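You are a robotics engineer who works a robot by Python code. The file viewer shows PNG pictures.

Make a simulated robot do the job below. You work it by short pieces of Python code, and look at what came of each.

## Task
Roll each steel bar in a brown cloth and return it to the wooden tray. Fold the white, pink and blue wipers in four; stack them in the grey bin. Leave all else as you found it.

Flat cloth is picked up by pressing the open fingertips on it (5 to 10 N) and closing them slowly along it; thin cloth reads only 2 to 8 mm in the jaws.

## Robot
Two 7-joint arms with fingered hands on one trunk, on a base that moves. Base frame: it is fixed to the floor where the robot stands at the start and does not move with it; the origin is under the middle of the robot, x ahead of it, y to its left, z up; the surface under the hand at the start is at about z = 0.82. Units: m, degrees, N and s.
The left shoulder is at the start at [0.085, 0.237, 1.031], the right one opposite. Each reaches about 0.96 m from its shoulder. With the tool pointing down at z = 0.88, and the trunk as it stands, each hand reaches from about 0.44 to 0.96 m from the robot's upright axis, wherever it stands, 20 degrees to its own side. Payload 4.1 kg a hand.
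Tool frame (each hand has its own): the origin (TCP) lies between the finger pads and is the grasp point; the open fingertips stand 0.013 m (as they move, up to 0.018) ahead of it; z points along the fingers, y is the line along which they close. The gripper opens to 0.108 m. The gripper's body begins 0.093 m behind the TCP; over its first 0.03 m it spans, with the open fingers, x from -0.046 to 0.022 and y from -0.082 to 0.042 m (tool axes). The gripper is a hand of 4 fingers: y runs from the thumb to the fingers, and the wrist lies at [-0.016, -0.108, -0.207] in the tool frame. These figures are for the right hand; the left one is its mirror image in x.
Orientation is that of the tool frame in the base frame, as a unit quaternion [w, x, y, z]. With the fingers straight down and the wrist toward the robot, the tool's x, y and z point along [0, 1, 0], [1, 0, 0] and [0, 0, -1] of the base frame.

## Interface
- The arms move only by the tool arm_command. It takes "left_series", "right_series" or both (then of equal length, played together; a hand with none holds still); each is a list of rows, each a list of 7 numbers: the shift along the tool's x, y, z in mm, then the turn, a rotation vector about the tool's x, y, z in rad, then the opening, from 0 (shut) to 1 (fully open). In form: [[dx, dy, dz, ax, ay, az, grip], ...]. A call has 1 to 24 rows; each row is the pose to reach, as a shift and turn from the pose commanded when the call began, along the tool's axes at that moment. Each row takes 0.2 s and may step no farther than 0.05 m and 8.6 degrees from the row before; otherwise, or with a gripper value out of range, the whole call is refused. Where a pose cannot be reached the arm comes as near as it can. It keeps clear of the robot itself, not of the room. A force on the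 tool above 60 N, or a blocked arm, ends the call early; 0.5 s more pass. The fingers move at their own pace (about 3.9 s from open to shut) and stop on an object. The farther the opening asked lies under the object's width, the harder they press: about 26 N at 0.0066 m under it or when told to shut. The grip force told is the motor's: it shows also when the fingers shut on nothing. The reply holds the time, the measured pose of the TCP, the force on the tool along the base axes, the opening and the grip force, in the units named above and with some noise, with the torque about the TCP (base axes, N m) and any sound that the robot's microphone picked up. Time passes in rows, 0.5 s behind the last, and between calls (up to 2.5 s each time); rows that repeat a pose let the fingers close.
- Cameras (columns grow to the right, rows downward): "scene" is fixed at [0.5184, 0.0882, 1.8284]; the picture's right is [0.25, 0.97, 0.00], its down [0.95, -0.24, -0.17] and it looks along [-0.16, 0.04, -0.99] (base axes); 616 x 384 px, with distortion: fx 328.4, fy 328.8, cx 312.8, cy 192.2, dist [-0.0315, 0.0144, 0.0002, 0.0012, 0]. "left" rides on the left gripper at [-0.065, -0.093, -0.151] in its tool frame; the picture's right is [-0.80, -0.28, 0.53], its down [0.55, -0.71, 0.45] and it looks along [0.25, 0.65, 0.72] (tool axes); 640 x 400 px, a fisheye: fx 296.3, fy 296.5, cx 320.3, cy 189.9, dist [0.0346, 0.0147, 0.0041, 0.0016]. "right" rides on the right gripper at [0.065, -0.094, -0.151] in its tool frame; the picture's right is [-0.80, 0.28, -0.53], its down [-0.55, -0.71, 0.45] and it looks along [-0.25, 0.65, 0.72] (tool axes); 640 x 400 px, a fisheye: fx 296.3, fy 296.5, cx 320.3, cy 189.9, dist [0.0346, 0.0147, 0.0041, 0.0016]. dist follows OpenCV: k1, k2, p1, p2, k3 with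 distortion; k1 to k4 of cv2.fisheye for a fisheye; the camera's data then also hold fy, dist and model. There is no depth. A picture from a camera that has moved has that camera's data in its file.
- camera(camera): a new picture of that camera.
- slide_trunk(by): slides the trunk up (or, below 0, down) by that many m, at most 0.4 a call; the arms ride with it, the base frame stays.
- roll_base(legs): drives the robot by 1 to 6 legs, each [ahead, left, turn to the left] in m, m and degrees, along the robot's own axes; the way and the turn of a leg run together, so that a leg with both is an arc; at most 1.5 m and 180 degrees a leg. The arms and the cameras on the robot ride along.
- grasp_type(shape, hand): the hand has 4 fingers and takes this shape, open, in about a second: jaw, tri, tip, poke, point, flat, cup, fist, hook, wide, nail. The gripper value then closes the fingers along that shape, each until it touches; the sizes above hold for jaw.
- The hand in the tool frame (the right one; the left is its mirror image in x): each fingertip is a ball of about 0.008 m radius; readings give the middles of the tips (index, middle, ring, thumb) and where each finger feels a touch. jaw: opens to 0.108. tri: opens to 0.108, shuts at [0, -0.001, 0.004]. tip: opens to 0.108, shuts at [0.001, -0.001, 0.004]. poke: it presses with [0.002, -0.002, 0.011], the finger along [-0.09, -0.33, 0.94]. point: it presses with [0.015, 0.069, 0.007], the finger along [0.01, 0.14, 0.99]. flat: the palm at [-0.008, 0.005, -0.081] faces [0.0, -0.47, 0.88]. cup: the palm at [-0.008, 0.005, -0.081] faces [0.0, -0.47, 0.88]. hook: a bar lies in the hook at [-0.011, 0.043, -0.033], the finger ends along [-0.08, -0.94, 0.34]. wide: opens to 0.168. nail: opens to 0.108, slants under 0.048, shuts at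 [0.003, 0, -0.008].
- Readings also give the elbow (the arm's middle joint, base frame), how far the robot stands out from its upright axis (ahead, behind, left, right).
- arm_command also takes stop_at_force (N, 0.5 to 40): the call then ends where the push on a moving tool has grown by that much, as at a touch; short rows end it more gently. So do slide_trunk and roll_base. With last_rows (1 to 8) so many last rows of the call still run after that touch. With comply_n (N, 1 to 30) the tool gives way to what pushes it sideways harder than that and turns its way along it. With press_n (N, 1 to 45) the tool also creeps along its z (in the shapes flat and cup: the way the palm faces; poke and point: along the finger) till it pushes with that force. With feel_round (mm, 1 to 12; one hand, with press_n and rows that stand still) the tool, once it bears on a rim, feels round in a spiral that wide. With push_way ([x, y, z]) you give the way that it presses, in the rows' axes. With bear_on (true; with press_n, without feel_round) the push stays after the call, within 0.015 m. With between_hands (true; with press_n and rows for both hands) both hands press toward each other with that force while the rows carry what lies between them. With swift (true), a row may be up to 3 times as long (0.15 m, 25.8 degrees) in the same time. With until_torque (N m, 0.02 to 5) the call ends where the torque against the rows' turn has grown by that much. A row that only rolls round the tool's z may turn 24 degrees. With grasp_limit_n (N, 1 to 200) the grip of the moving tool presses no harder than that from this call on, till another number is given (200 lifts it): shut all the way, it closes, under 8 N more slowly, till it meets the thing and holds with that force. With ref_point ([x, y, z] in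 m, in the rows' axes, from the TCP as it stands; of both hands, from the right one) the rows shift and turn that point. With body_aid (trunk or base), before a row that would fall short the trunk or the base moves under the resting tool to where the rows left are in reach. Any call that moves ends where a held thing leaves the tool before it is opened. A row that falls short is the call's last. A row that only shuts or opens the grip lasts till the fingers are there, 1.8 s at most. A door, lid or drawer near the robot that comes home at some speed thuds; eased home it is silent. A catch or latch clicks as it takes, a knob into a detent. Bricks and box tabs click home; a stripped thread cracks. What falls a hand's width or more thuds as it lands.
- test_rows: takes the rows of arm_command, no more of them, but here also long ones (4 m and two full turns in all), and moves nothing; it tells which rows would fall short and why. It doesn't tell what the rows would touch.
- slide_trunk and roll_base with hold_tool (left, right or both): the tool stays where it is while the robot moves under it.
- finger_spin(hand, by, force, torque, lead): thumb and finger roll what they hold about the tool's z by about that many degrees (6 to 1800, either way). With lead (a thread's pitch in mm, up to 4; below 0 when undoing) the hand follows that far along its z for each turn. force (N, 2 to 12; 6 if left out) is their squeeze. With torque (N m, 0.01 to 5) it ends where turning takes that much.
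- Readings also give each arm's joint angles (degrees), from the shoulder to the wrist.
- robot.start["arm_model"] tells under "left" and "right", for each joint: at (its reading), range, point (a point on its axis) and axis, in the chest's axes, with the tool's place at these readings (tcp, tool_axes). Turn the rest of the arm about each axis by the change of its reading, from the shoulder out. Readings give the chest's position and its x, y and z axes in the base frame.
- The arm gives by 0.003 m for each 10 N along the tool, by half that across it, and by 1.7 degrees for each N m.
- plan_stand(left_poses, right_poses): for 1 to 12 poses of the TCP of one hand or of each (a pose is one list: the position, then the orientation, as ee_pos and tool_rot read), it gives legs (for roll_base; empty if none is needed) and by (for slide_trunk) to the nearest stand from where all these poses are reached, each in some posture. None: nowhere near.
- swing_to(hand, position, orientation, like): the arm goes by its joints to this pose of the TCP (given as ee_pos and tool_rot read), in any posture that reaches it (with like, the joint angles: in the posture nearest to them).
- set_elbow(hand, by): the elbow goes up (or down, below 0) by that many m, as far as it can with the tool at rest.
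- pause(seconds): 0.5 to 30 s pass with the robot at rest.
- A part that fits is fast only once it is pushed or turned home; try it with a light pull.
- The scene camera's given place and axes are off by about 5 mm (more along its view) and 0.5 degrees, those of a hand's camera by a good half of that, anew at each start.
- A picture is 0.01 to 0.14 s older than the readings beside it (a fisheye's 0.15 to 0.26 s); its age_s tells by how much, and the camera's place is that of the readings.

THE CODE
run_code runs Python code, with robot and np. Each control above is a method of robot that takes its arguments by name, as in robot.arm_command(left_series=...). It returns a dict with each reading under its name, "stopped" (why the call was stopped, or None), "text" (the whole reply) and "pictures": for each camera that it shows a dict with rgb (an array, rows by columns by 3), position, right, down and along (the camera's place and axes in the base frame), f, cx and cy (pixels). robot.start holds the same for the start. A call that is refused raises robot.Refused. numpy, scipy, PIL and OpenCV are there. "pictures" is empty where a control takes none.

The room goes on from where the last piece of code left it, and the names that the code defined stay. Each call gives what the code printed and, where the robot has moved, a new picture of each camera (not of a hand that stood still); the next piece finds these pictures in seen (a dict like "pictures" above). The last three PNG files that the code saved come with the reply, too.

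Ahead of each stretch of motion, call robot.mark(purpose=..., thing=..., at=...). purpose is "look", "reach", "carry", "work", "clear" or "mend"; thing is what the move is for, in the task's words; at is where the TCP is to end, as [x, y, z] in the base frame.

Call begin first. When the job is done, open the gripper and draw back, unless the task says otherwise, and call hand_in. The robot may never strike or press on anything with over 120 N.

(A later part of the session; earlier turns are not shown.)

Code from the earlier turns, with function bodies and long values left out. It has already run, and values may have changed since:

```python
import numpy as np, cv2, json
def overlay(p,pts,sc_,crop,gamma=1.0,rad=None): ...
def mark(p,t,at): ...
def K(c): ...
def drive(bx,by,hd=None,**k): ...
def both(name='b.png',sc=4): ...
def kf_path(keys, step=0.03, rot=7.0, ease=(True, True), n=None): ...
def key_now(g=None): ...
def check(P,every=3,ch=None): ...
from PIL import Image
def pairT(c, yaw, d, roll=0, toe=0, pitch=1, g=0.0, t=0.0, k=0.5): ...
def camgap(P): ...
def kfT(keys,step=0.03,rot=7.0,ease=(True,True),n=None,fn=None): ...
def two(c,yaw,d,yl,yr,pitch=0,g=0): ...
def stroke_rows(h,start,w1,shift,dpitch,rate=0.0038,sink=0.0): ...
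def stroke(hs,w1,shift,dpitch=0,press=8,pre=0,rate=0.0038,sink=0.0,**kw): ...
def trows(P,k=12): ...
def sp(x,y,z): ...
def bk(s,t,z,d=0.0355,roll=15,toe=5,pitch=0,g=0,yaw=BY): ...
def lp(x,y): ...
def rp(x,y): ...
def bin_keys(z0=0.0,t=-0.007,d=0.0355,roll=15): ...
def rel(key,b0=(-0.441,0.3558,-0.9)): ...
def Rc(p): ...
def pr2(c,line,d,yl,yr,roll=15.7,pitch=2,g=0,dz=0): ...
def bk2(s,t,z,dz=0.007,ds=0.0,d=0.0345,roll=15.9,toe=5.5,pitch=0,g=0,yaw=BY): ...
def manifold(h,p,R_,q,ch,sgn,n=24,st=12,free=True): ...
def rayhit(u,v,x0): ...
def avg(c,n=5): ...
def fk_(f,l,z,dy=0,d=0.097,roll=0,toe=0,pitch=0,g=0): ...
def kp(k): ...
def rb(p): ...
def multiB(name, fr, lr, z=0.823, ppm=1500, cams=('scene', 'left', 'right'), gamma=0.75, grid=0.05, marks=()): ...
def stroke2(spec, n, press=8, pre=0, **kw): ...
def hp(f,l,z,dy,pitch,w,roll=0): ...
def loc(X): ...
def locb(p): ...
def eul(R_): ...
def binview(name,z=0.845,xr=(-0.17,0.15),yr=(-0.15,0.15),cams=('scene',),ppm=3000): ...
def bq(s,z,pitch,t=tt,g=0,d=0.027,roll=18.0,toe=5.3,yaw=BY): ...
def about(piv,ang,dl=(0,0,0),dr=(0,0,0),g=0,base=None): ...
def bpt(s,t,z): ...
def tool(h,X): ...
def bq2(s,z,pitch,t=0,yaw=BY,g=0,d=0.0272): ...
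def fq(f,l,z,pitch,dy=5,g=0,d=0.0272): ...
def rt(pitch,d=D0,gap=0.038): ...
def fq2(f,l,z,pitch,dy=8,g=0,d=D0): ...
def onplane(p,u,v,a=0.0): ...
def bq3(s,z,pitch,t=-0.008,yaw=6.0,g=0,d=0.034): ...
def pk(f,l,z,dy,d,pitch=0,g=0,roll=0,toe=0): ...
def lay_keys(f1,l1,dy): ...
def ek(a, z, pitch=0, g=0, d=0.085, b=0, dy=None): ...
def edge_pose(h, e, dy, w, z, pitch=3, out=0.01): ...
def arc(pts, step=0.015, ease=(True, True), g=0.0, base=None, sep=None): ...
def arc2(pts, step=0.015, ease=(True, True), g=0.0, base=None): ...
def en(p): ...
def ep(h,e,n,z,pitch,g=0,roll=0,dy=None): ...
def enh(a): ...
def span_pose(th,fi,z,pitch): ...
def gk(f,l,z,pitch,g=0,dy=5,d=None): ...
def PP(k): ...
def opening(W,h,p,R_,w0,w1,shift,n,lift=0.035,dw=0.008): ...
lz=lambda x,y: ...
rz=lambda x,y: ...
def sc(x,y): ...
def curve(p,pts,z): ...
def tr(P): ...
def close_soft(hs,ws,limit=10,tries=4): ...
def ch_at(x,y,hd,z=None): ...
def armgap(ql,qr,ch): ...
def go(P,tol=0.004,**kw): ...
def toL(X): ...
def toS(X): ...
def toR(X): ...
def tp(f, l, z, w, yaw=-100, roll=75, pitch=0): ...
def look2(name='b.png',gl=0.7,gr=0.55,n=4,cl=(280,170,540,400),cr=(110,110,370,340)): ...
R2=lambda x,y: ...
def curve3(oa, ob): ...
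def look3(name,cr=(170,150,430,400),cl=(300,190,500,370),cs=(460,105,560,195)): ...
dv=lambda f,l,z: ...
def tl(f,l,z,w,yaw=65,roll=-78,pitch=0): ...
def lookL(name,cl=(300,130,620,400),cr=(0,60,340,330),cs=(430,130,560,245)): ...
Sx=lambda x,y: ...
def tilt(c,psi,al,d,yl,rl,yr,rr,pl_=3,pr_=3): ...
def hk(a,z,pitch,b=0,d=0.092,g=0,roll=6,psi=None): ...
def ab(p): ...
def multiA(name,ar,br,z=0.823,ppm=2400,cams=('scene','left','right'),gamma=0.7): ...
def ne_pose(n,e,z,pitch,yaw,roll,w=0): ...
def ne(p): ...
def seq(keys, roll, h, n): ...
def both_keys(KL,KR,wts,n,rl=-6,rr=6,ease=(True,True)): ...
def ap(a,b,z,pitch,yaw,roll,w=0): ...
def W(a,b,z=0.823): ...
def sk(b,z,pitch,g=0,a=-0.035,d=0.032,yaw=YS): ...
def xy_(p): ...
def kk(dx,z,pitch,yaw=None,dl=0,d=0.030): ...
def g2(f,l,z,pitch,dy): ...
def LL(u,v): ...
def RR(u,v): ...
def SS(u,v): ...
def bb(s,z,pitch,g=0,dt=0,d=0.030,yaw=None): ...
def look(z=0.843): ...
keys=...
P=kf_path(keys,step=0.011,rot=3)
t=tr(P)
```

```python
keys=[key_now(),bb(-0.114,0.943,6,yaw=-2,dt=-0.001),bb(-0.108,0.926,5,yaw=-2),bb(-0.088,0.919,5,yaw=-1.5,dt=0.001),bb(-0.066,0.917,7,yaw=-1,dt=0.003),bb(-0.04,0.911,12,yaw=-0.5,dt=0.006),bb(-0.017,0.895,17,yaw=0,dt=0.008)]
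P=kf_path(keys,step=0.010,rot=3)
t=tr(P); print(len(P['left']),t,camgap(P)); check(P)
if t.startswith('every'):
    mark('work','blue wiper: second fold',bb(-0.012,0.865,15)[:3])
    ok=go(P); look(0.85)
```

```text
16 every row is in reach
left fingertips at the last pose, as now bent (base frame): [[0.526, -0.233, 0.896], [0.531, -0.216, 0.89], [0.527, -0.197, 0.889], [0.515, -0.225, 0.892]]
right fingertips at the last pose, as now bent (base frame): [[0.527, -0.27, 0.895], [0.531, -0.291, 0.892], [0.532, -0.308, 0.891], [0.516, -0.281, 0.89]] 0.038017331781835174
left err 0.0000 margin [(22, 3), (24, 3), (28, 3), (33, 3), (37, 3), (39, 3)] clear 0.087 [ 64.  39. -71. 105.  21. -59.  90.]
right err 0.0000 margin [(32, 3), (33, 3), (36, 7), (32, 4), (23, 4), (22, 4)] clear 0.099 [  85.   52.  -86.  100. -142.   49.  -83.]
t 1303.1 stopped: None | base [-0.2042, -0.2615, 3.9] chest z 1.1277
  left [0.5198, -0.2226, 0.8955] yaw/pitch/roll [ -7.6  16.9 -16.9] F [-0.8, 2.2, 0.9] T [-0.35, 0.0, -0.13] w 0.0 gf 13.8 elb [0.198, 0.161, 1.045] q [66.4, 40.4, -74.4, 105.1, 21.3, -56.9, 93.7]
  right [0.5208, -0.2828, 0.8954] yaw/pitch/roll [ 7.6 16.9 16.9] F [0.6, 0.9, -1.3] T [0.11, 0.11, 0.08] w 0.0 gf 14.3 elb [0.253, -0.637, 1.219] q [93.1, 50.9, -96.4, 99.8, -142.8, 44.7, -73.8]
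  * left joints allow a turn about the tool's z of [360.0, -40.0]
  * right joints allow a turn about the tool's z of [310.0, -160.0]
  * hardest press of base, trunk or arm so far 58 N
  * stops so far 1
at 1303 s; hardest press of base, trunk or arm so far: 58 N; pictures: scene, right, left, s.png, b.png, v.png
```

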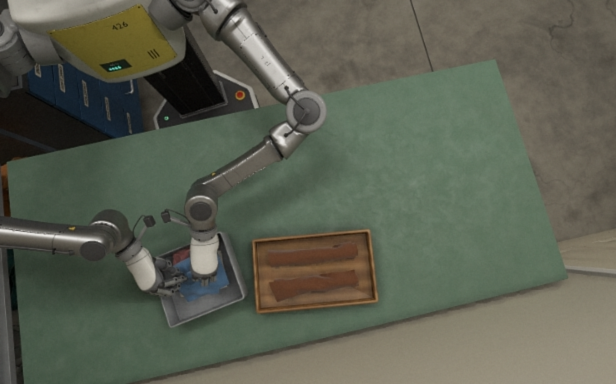

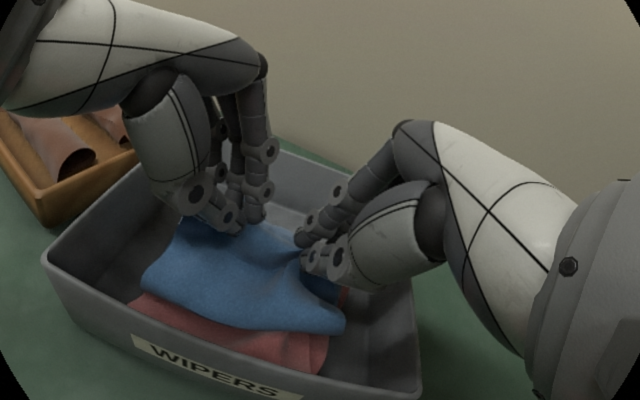

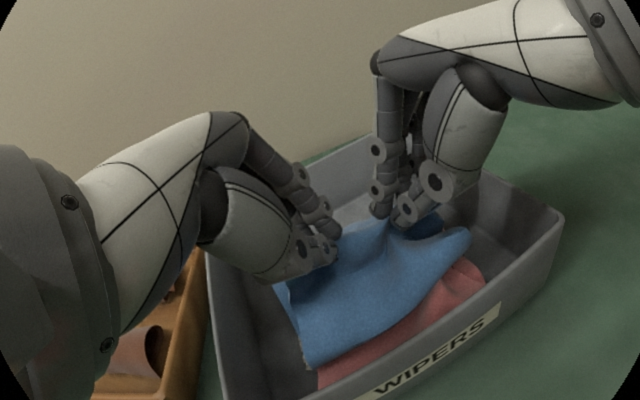

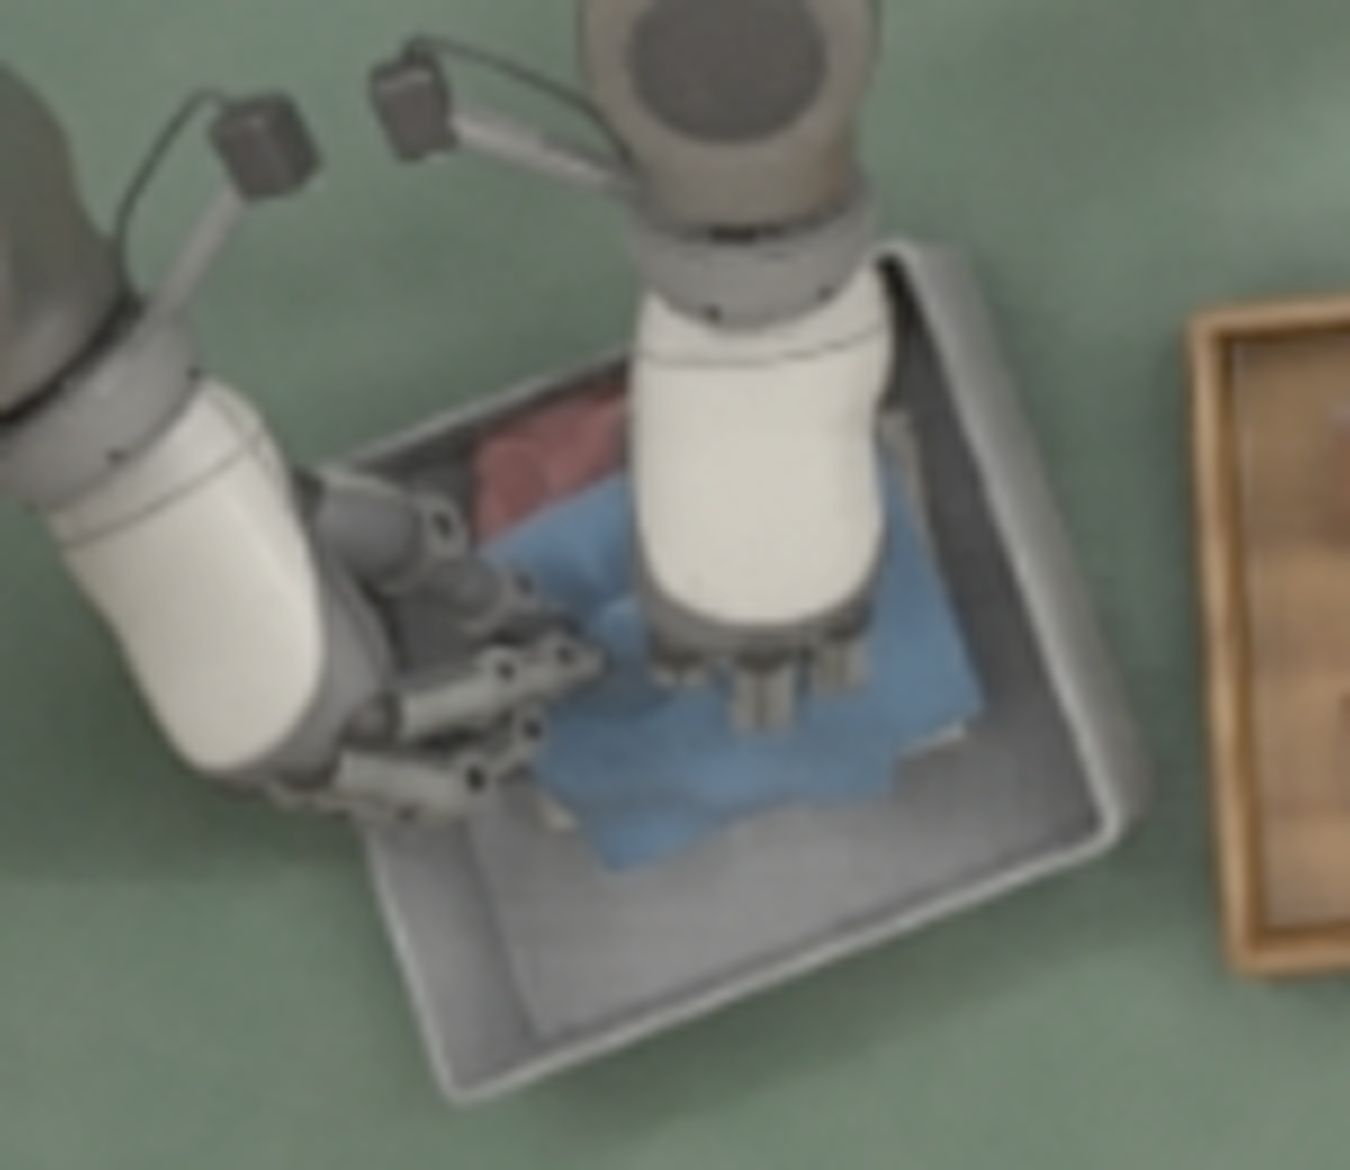

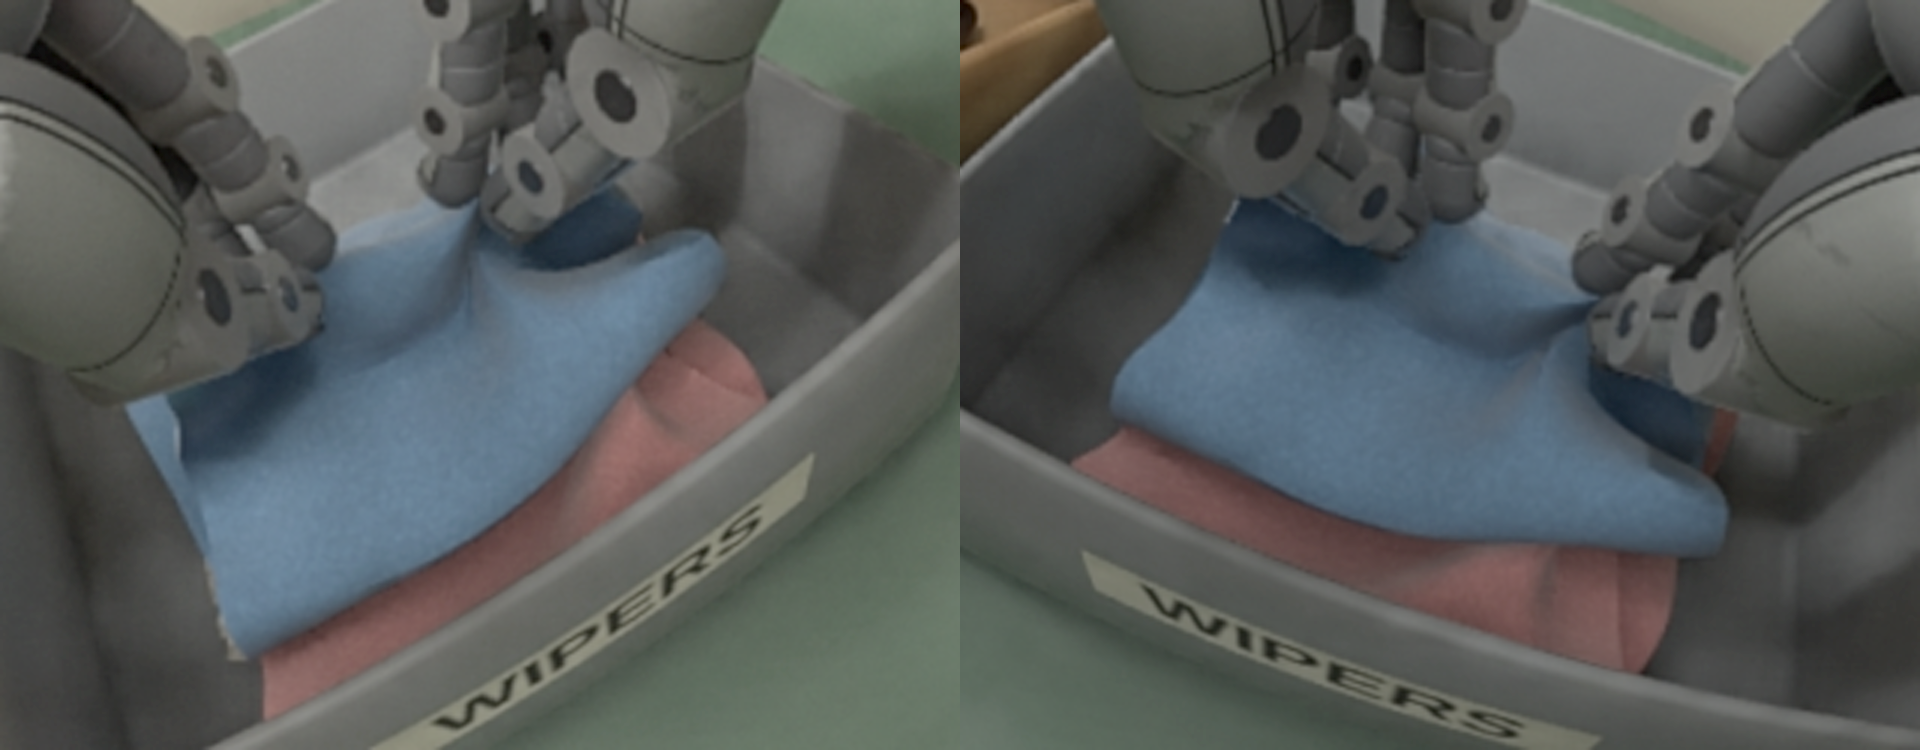

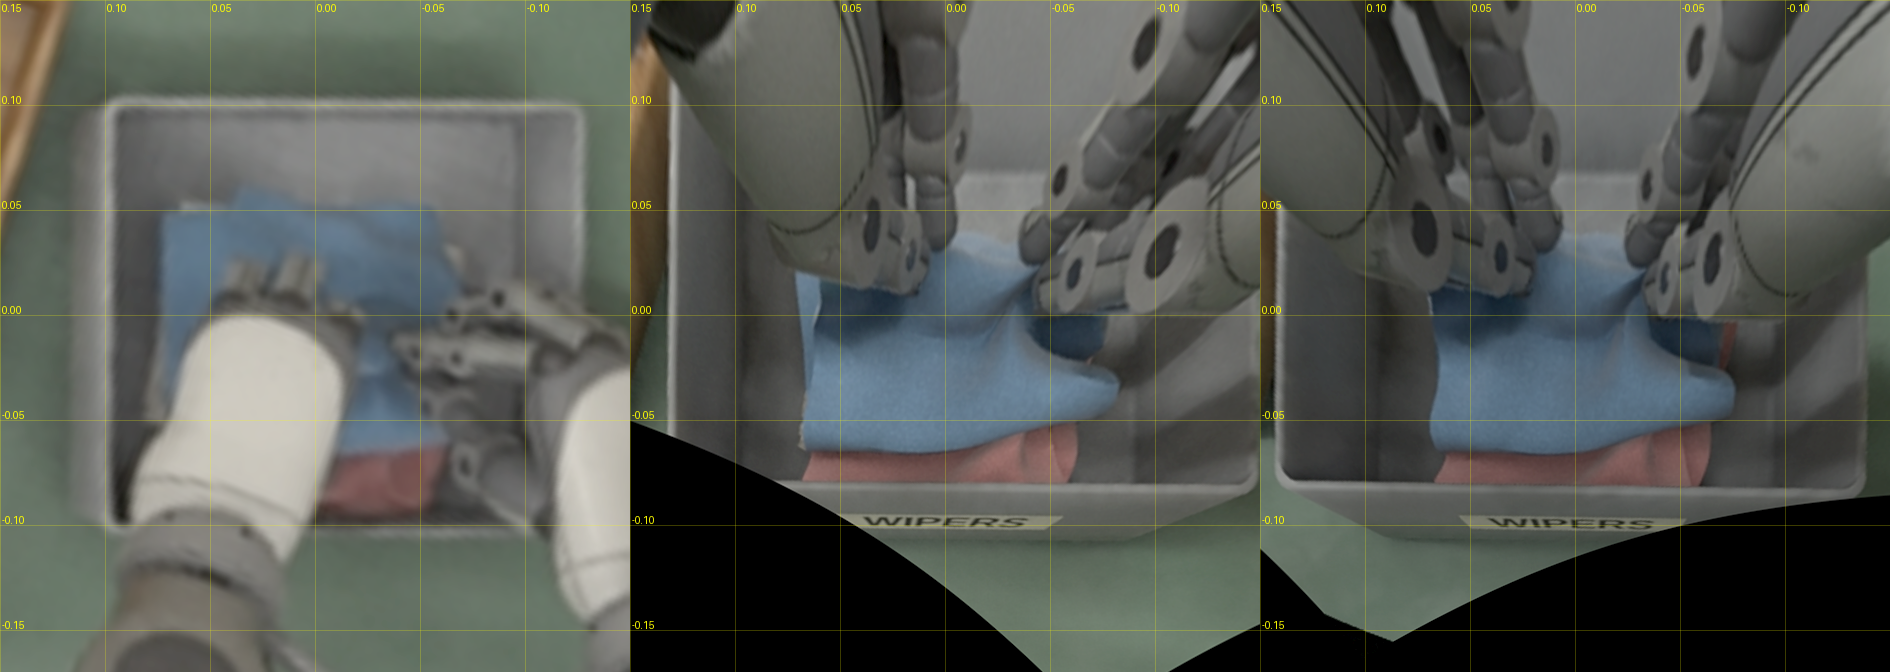

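```python
keys=[key_now(),bb(-0.004,0.894,18,yaw=1,dt=0.007),bb(0.006,0.887,19,yaw=2,dt=0.007)]
P=kf_path(keys,step=0.008,rot=3)
t=tr(P); print(len(P['left']),t,camgap(P)); check(P)
if t.startswith('every'):
    ok=go(P); look(0.85)
    avg('scene',8); Image.fromarray(overlay(K('scene'),[],14,(155,245,245,320),0.8)).save('s.png')
```

```text
5 every row is in reach
left fingertips at the last pose, as now bent (base frame): [[0.549, -0.233, 0.889], [0.553, -0.215, 0.883], [0.548, -0.197, 0.881], [0.538, -0.225, 0.884]]
right fingertips at the last pose, as now bent (base frame): [[0.551, -0.27, 0.887], [0.556, -0.291, 0.884], [0.557, -0.308, 0.883], [0.541, -0.281, 0.882]] 0.0380378011467985
left err 0.0000 margin [(41, 3), (43, 3)] clear 0.065 [ 64.  37. -71. 100.  17. -57.  93.]
right err 0.0000 margin [(21, 4), (20, 4)] clear 0.081 [  87.   51.  -90.   95. -144.   43.  -81.]
t 1304.6 stopped: None | base [-0.2042, -0.2615, 3.9] chest z 1.128
  left [0.5416, -0.2225, 0.8877] yaw/pitch/roll [ -5.9  18.8 -17.2] F [0.6, 2.6, 3.0] T [-0.23, 0.3, -0.39] w 0.0 gf 13.6 elb [0.201, 0.15, 1.036] q [65.8, 38.3, -74.7, 100.5, 17.8, -55.7, 95.7]
  right [0.5451, -0.2828, 0.8881] yaw/pitch/roll [ 9.4 19.1 17.1] F [0.2, 1.2, -0.8] T [0.0, 0.22, -0.1] w 0.0 gf 14.0 elb [0.257, -0.633, 1.207] q [91.3, 49.7, -96.1, 95.6, -145.7, 41.1, -74.5]
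  * left joints allow a turn about the tool's z of [160.0, -40.0]
  * right joints allow a turn about the tool's z of [310.0, -150.0]
  * hardest press of base, trunk or arm so far 58 N
  * stops so far 1
at 1305 s; hardest press of base, trunk or arm so far: 58 N; pictures: scene, right, left, b.png, v.png, s.png
```

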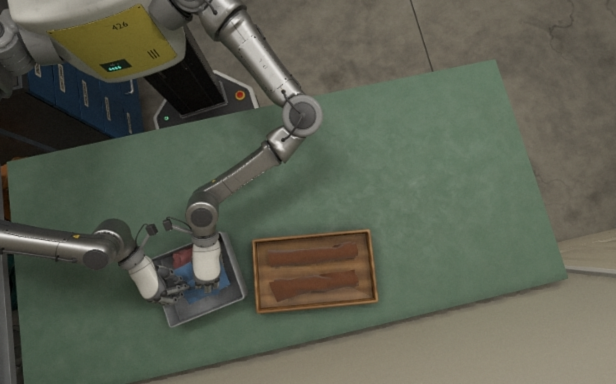

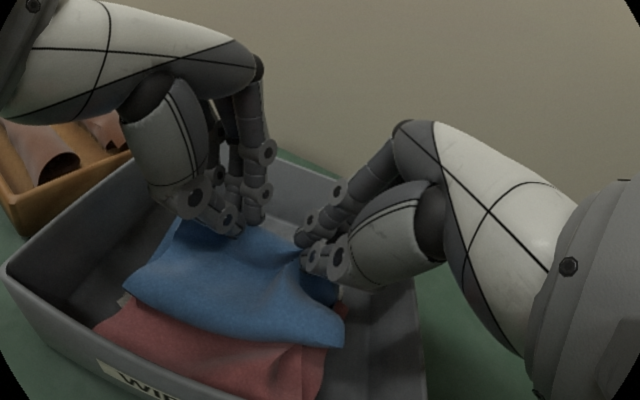

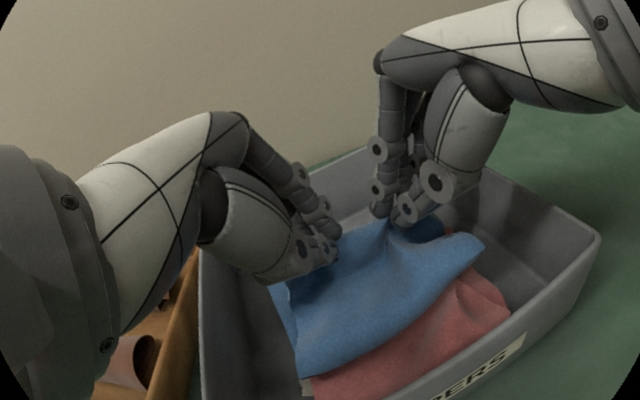

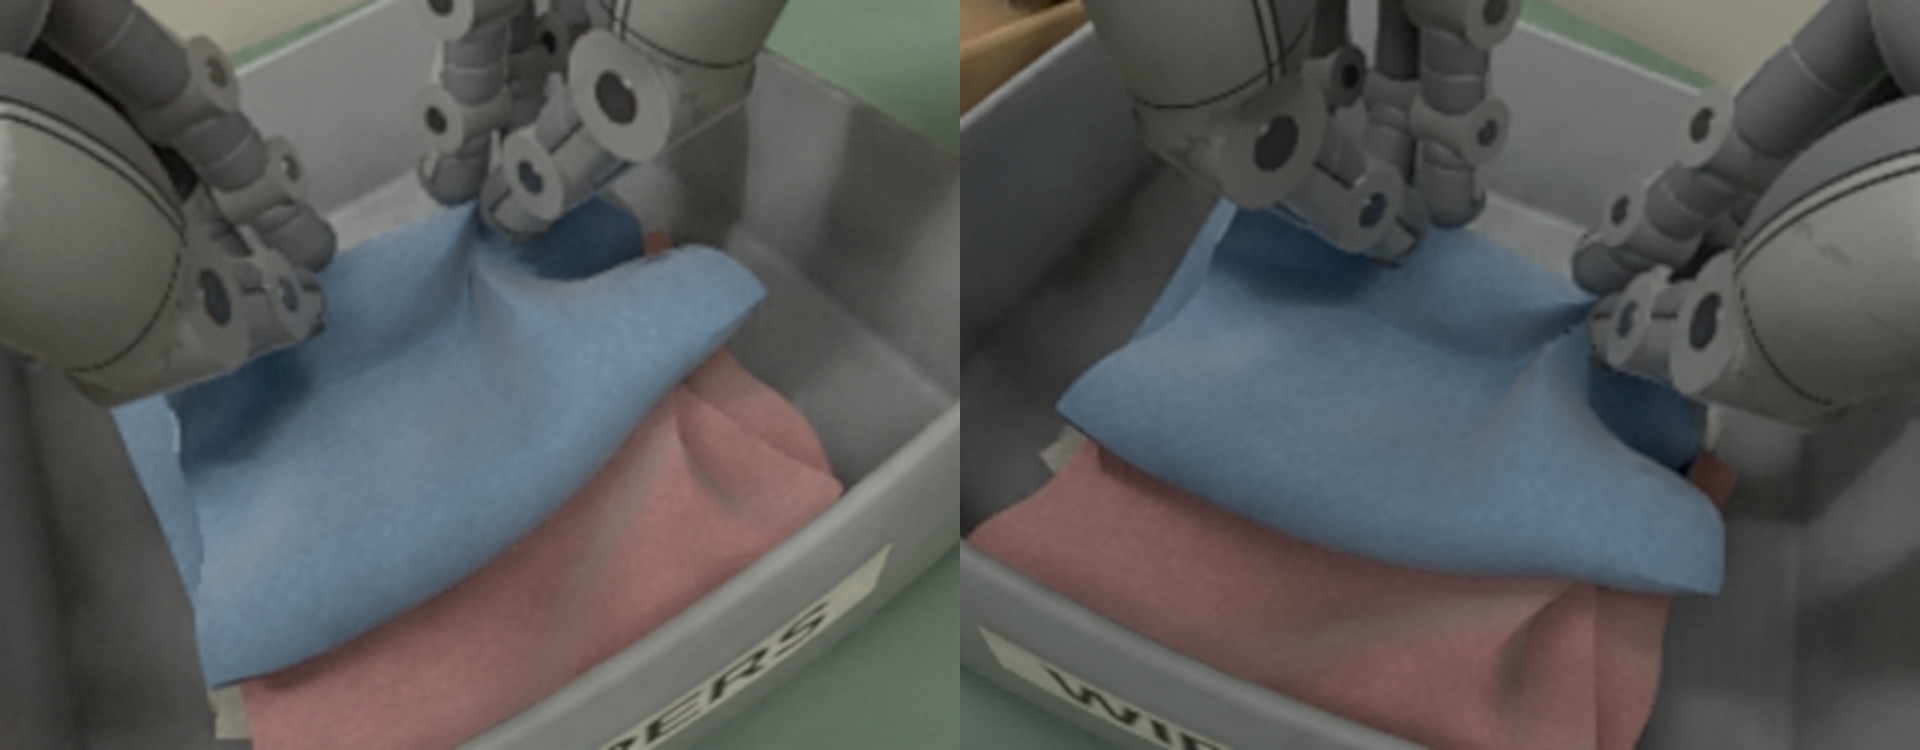

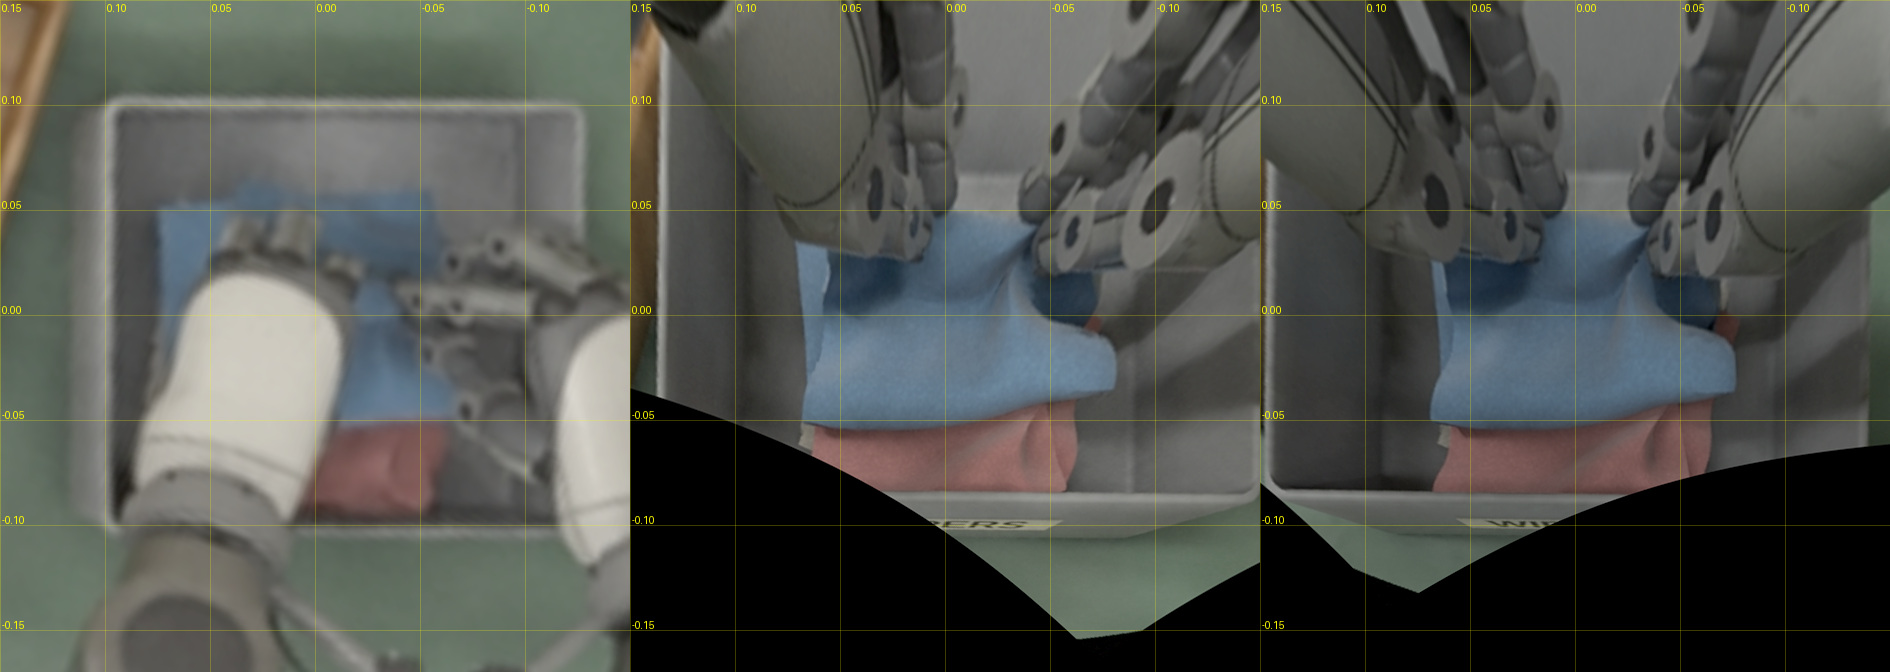

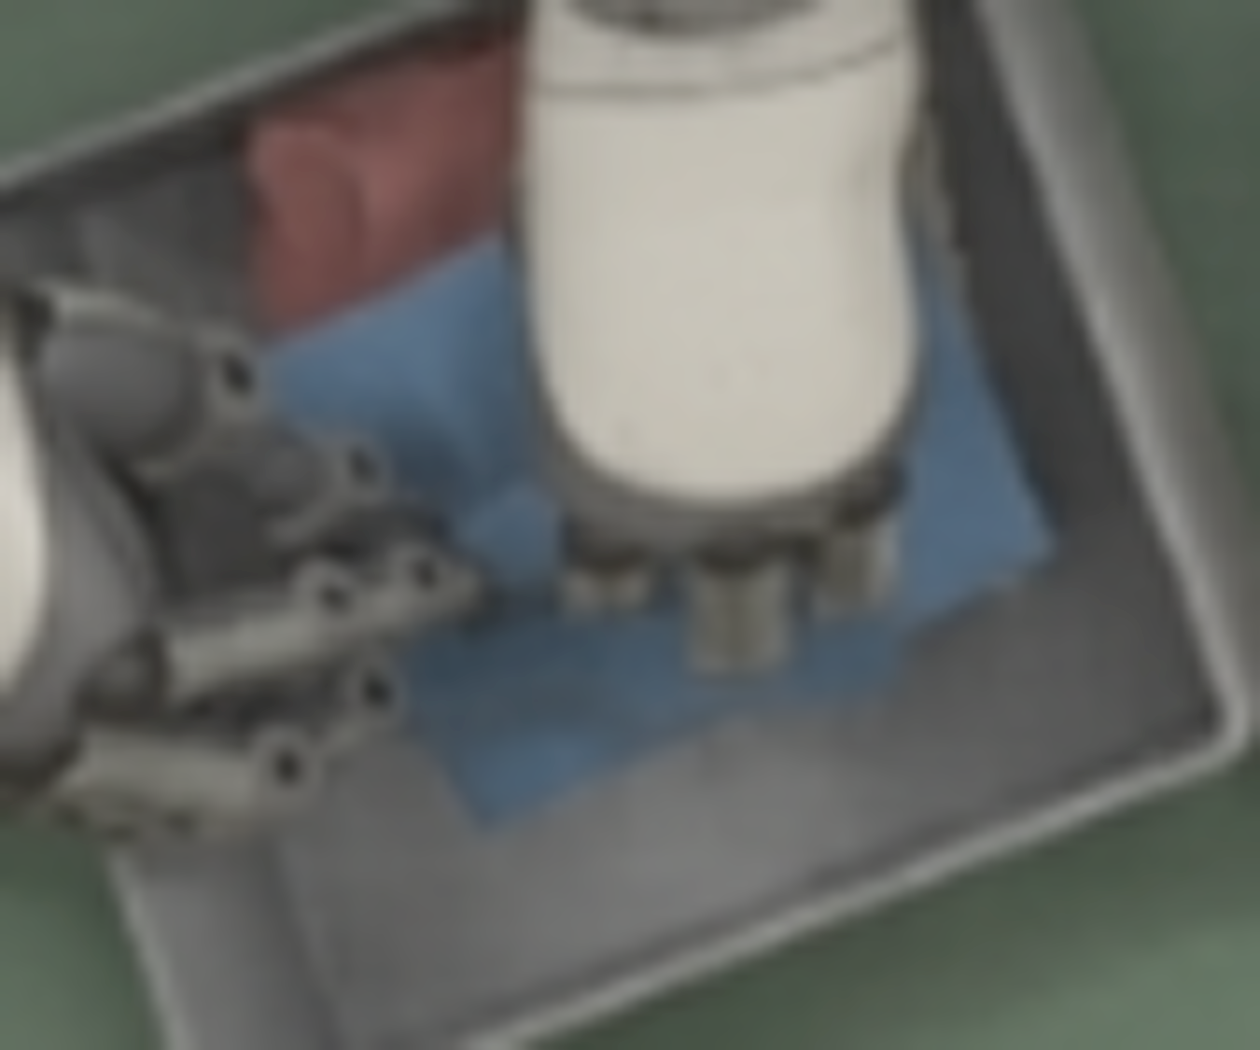

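```python
avg('scene',16); avg('left',6); avg('right',6)
def stretch(p,crop,sc,lo,hi):
    a=p['rgb'][crop[1]:crop[3],crop[0]:crop[2]].astype(np.float32)
    a=cv2.resize(a,None,fx=sc,fy=sc,interpolation=cv2.INTER_LANCZOS4)
    b=cv2.GaussianBlur(a,(0,0),sc*1.0); a=a+1.2*(a-b)
    return np.clip((a-lo)/(hi-lo)*255,0,255).astype(np.uint8)
Image.fromarray(stretch(K('scene'),(170,265,240,315),20,30,140)).save('s.png')
Image.fromarray(np.hstack([stretch(K('left'),(370,190,500,290),7,10,150),stretch(K('right'),(260,240,370,340),7,10,150)])).save('b.png')
Image.fromarray(np.hstack([stretch(K('left'),(250,250,360,350),7,10,150),stretch(K('right'),(140,190,260,290),7,10,150)])).save('v.png')
```

```text
at 1305 s; hardest press of base, trunk or arm so far: 58 N; pictures: s.png, b.png, v.png
```

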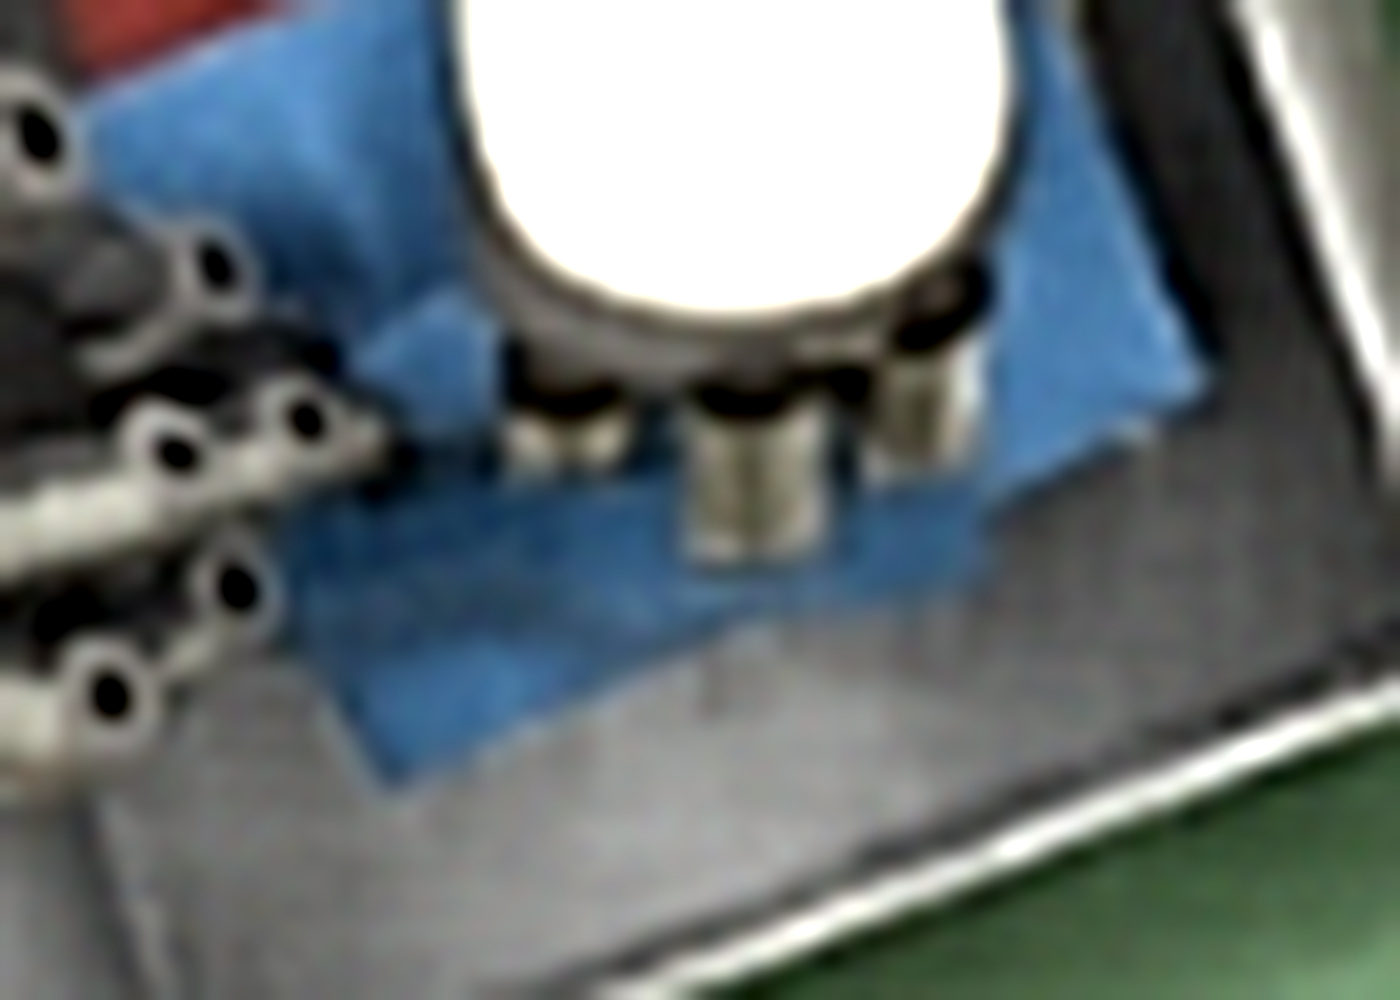

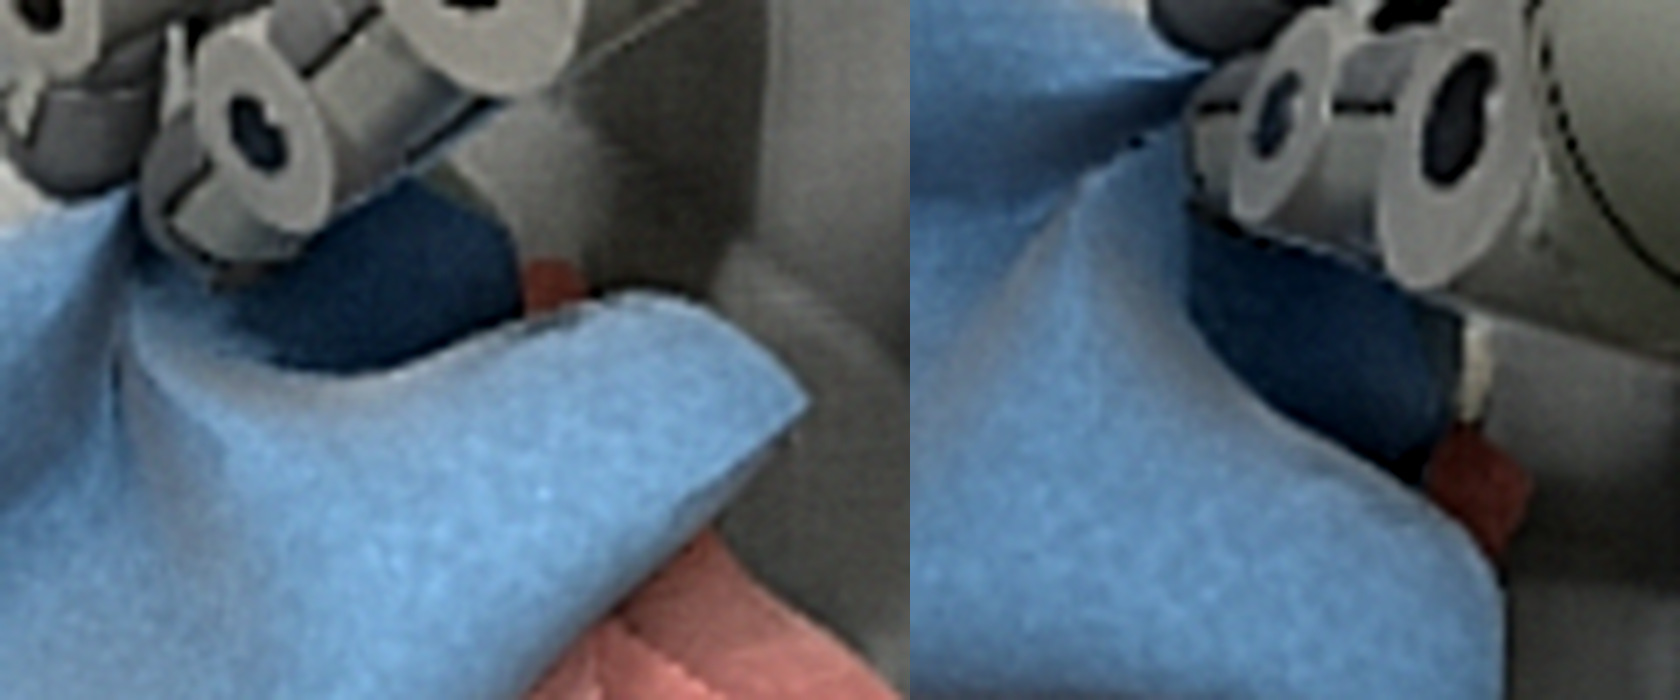

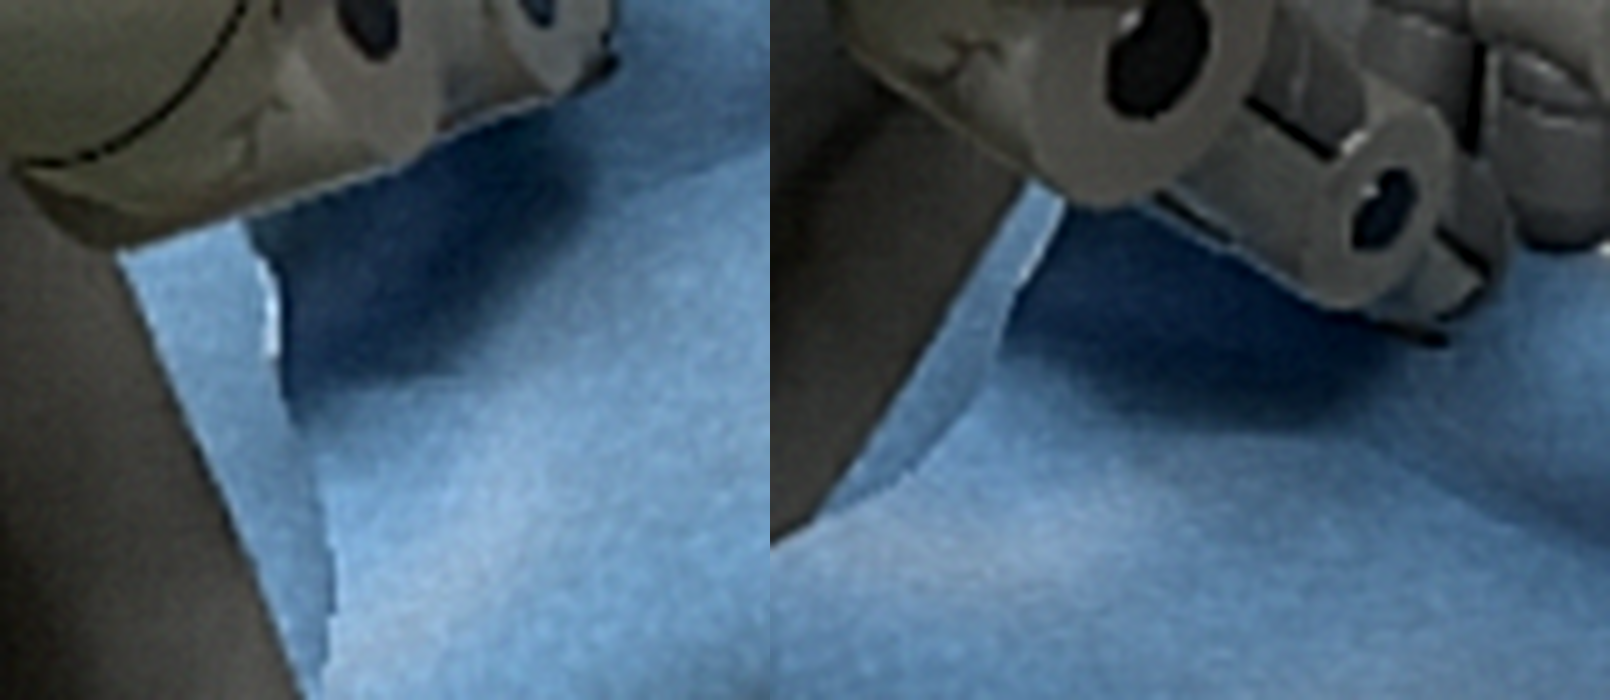

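```python
keys=[key_now(),bb(0.001,0.898,19,yaw=2,dt=0.006),bb(-0.004,0.910,19,yaw=2,dt=0.005)]
P=kf_path(keys,step=0.008,rot=3)
t=tr(P); print(len(P['left']),t,camgap(P))
def look2(z=0.85):
    avg('scene',10); avg('left',4); avg('right',4)
    Image.fromarray(stretch(K('scene'),(160,240,245,320),14,25,170)).save('s.png')
    Image.fromarray(np.hstack([overlay(K('left'),[],3,(230,150,550,400),0.7),overlay(K('right'),[],3,(90,150,410,400),0.7)])).save('b.png')
    binview('v.png',z,cams=('scene','left','right'),ppm=2100)
if t.startswith('every'):
    mark('mend','blue wiper: free its tail',keys[-1][:3])
    ok=go(P); look2()
```

```text
5 every row is in reach
left fingertips at the last pose, as now bent (base frame): [[0.539, -0.236, 0.912], [0.543, -0.218, 0.906], [0.538, -0.199, 0.904], [0.528, -0.227, 0.907]]
right fingertips at the last pose, as now bent (base frame): [[0.541, -0.272, 0.91], [0.546, -0.293, 0.907], [0.547, -0.31, 0.906], [0.531, -0.283, 0.905]] 0.038037801146798465
t 1306.1 stopped: None | base [-0.2042, -0.2615, 3.9] chest z 1.1271
  left [0.5317, -0.2248, 0.9102] yaw/pitch/roll [ -5.9  18.8 -17.2] F [0.4, 1.8, 1.0] T [-0.24, 0.22, -0.15] w 0.0 gf 13.4 elb [0.203, 0.154, 1.047] q [67.2, 39.4, -73.7, 103.9, 19.7, -58.7, 95.4]
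  right [0.5352, -0.2846, 0.9105] yaw/pitch/roll [ 9.3 19.1 17.1] F [0.9, 0.3, -0.3] T [0.21, 0.06, 0.13] w 0.0 gf 14.0 elb [0.251, -0.639, 1.226] q [94.3, 51.5, -97.0, 98.4, -143.5, 42.1, -74.4]
  * left joints allow a turn about the tool's z of [360.0, -40.0]
  * right joints allow a turn about the tool's z of [310.0, -160.0]
  * hardest press of base, trunk or arm so far 58 N
  * stops so far 1
at 1306 s; hardest press of base, trunk or arm so far: 58 N; pictures: scene, right, left, s.png, b.png, v.png
```

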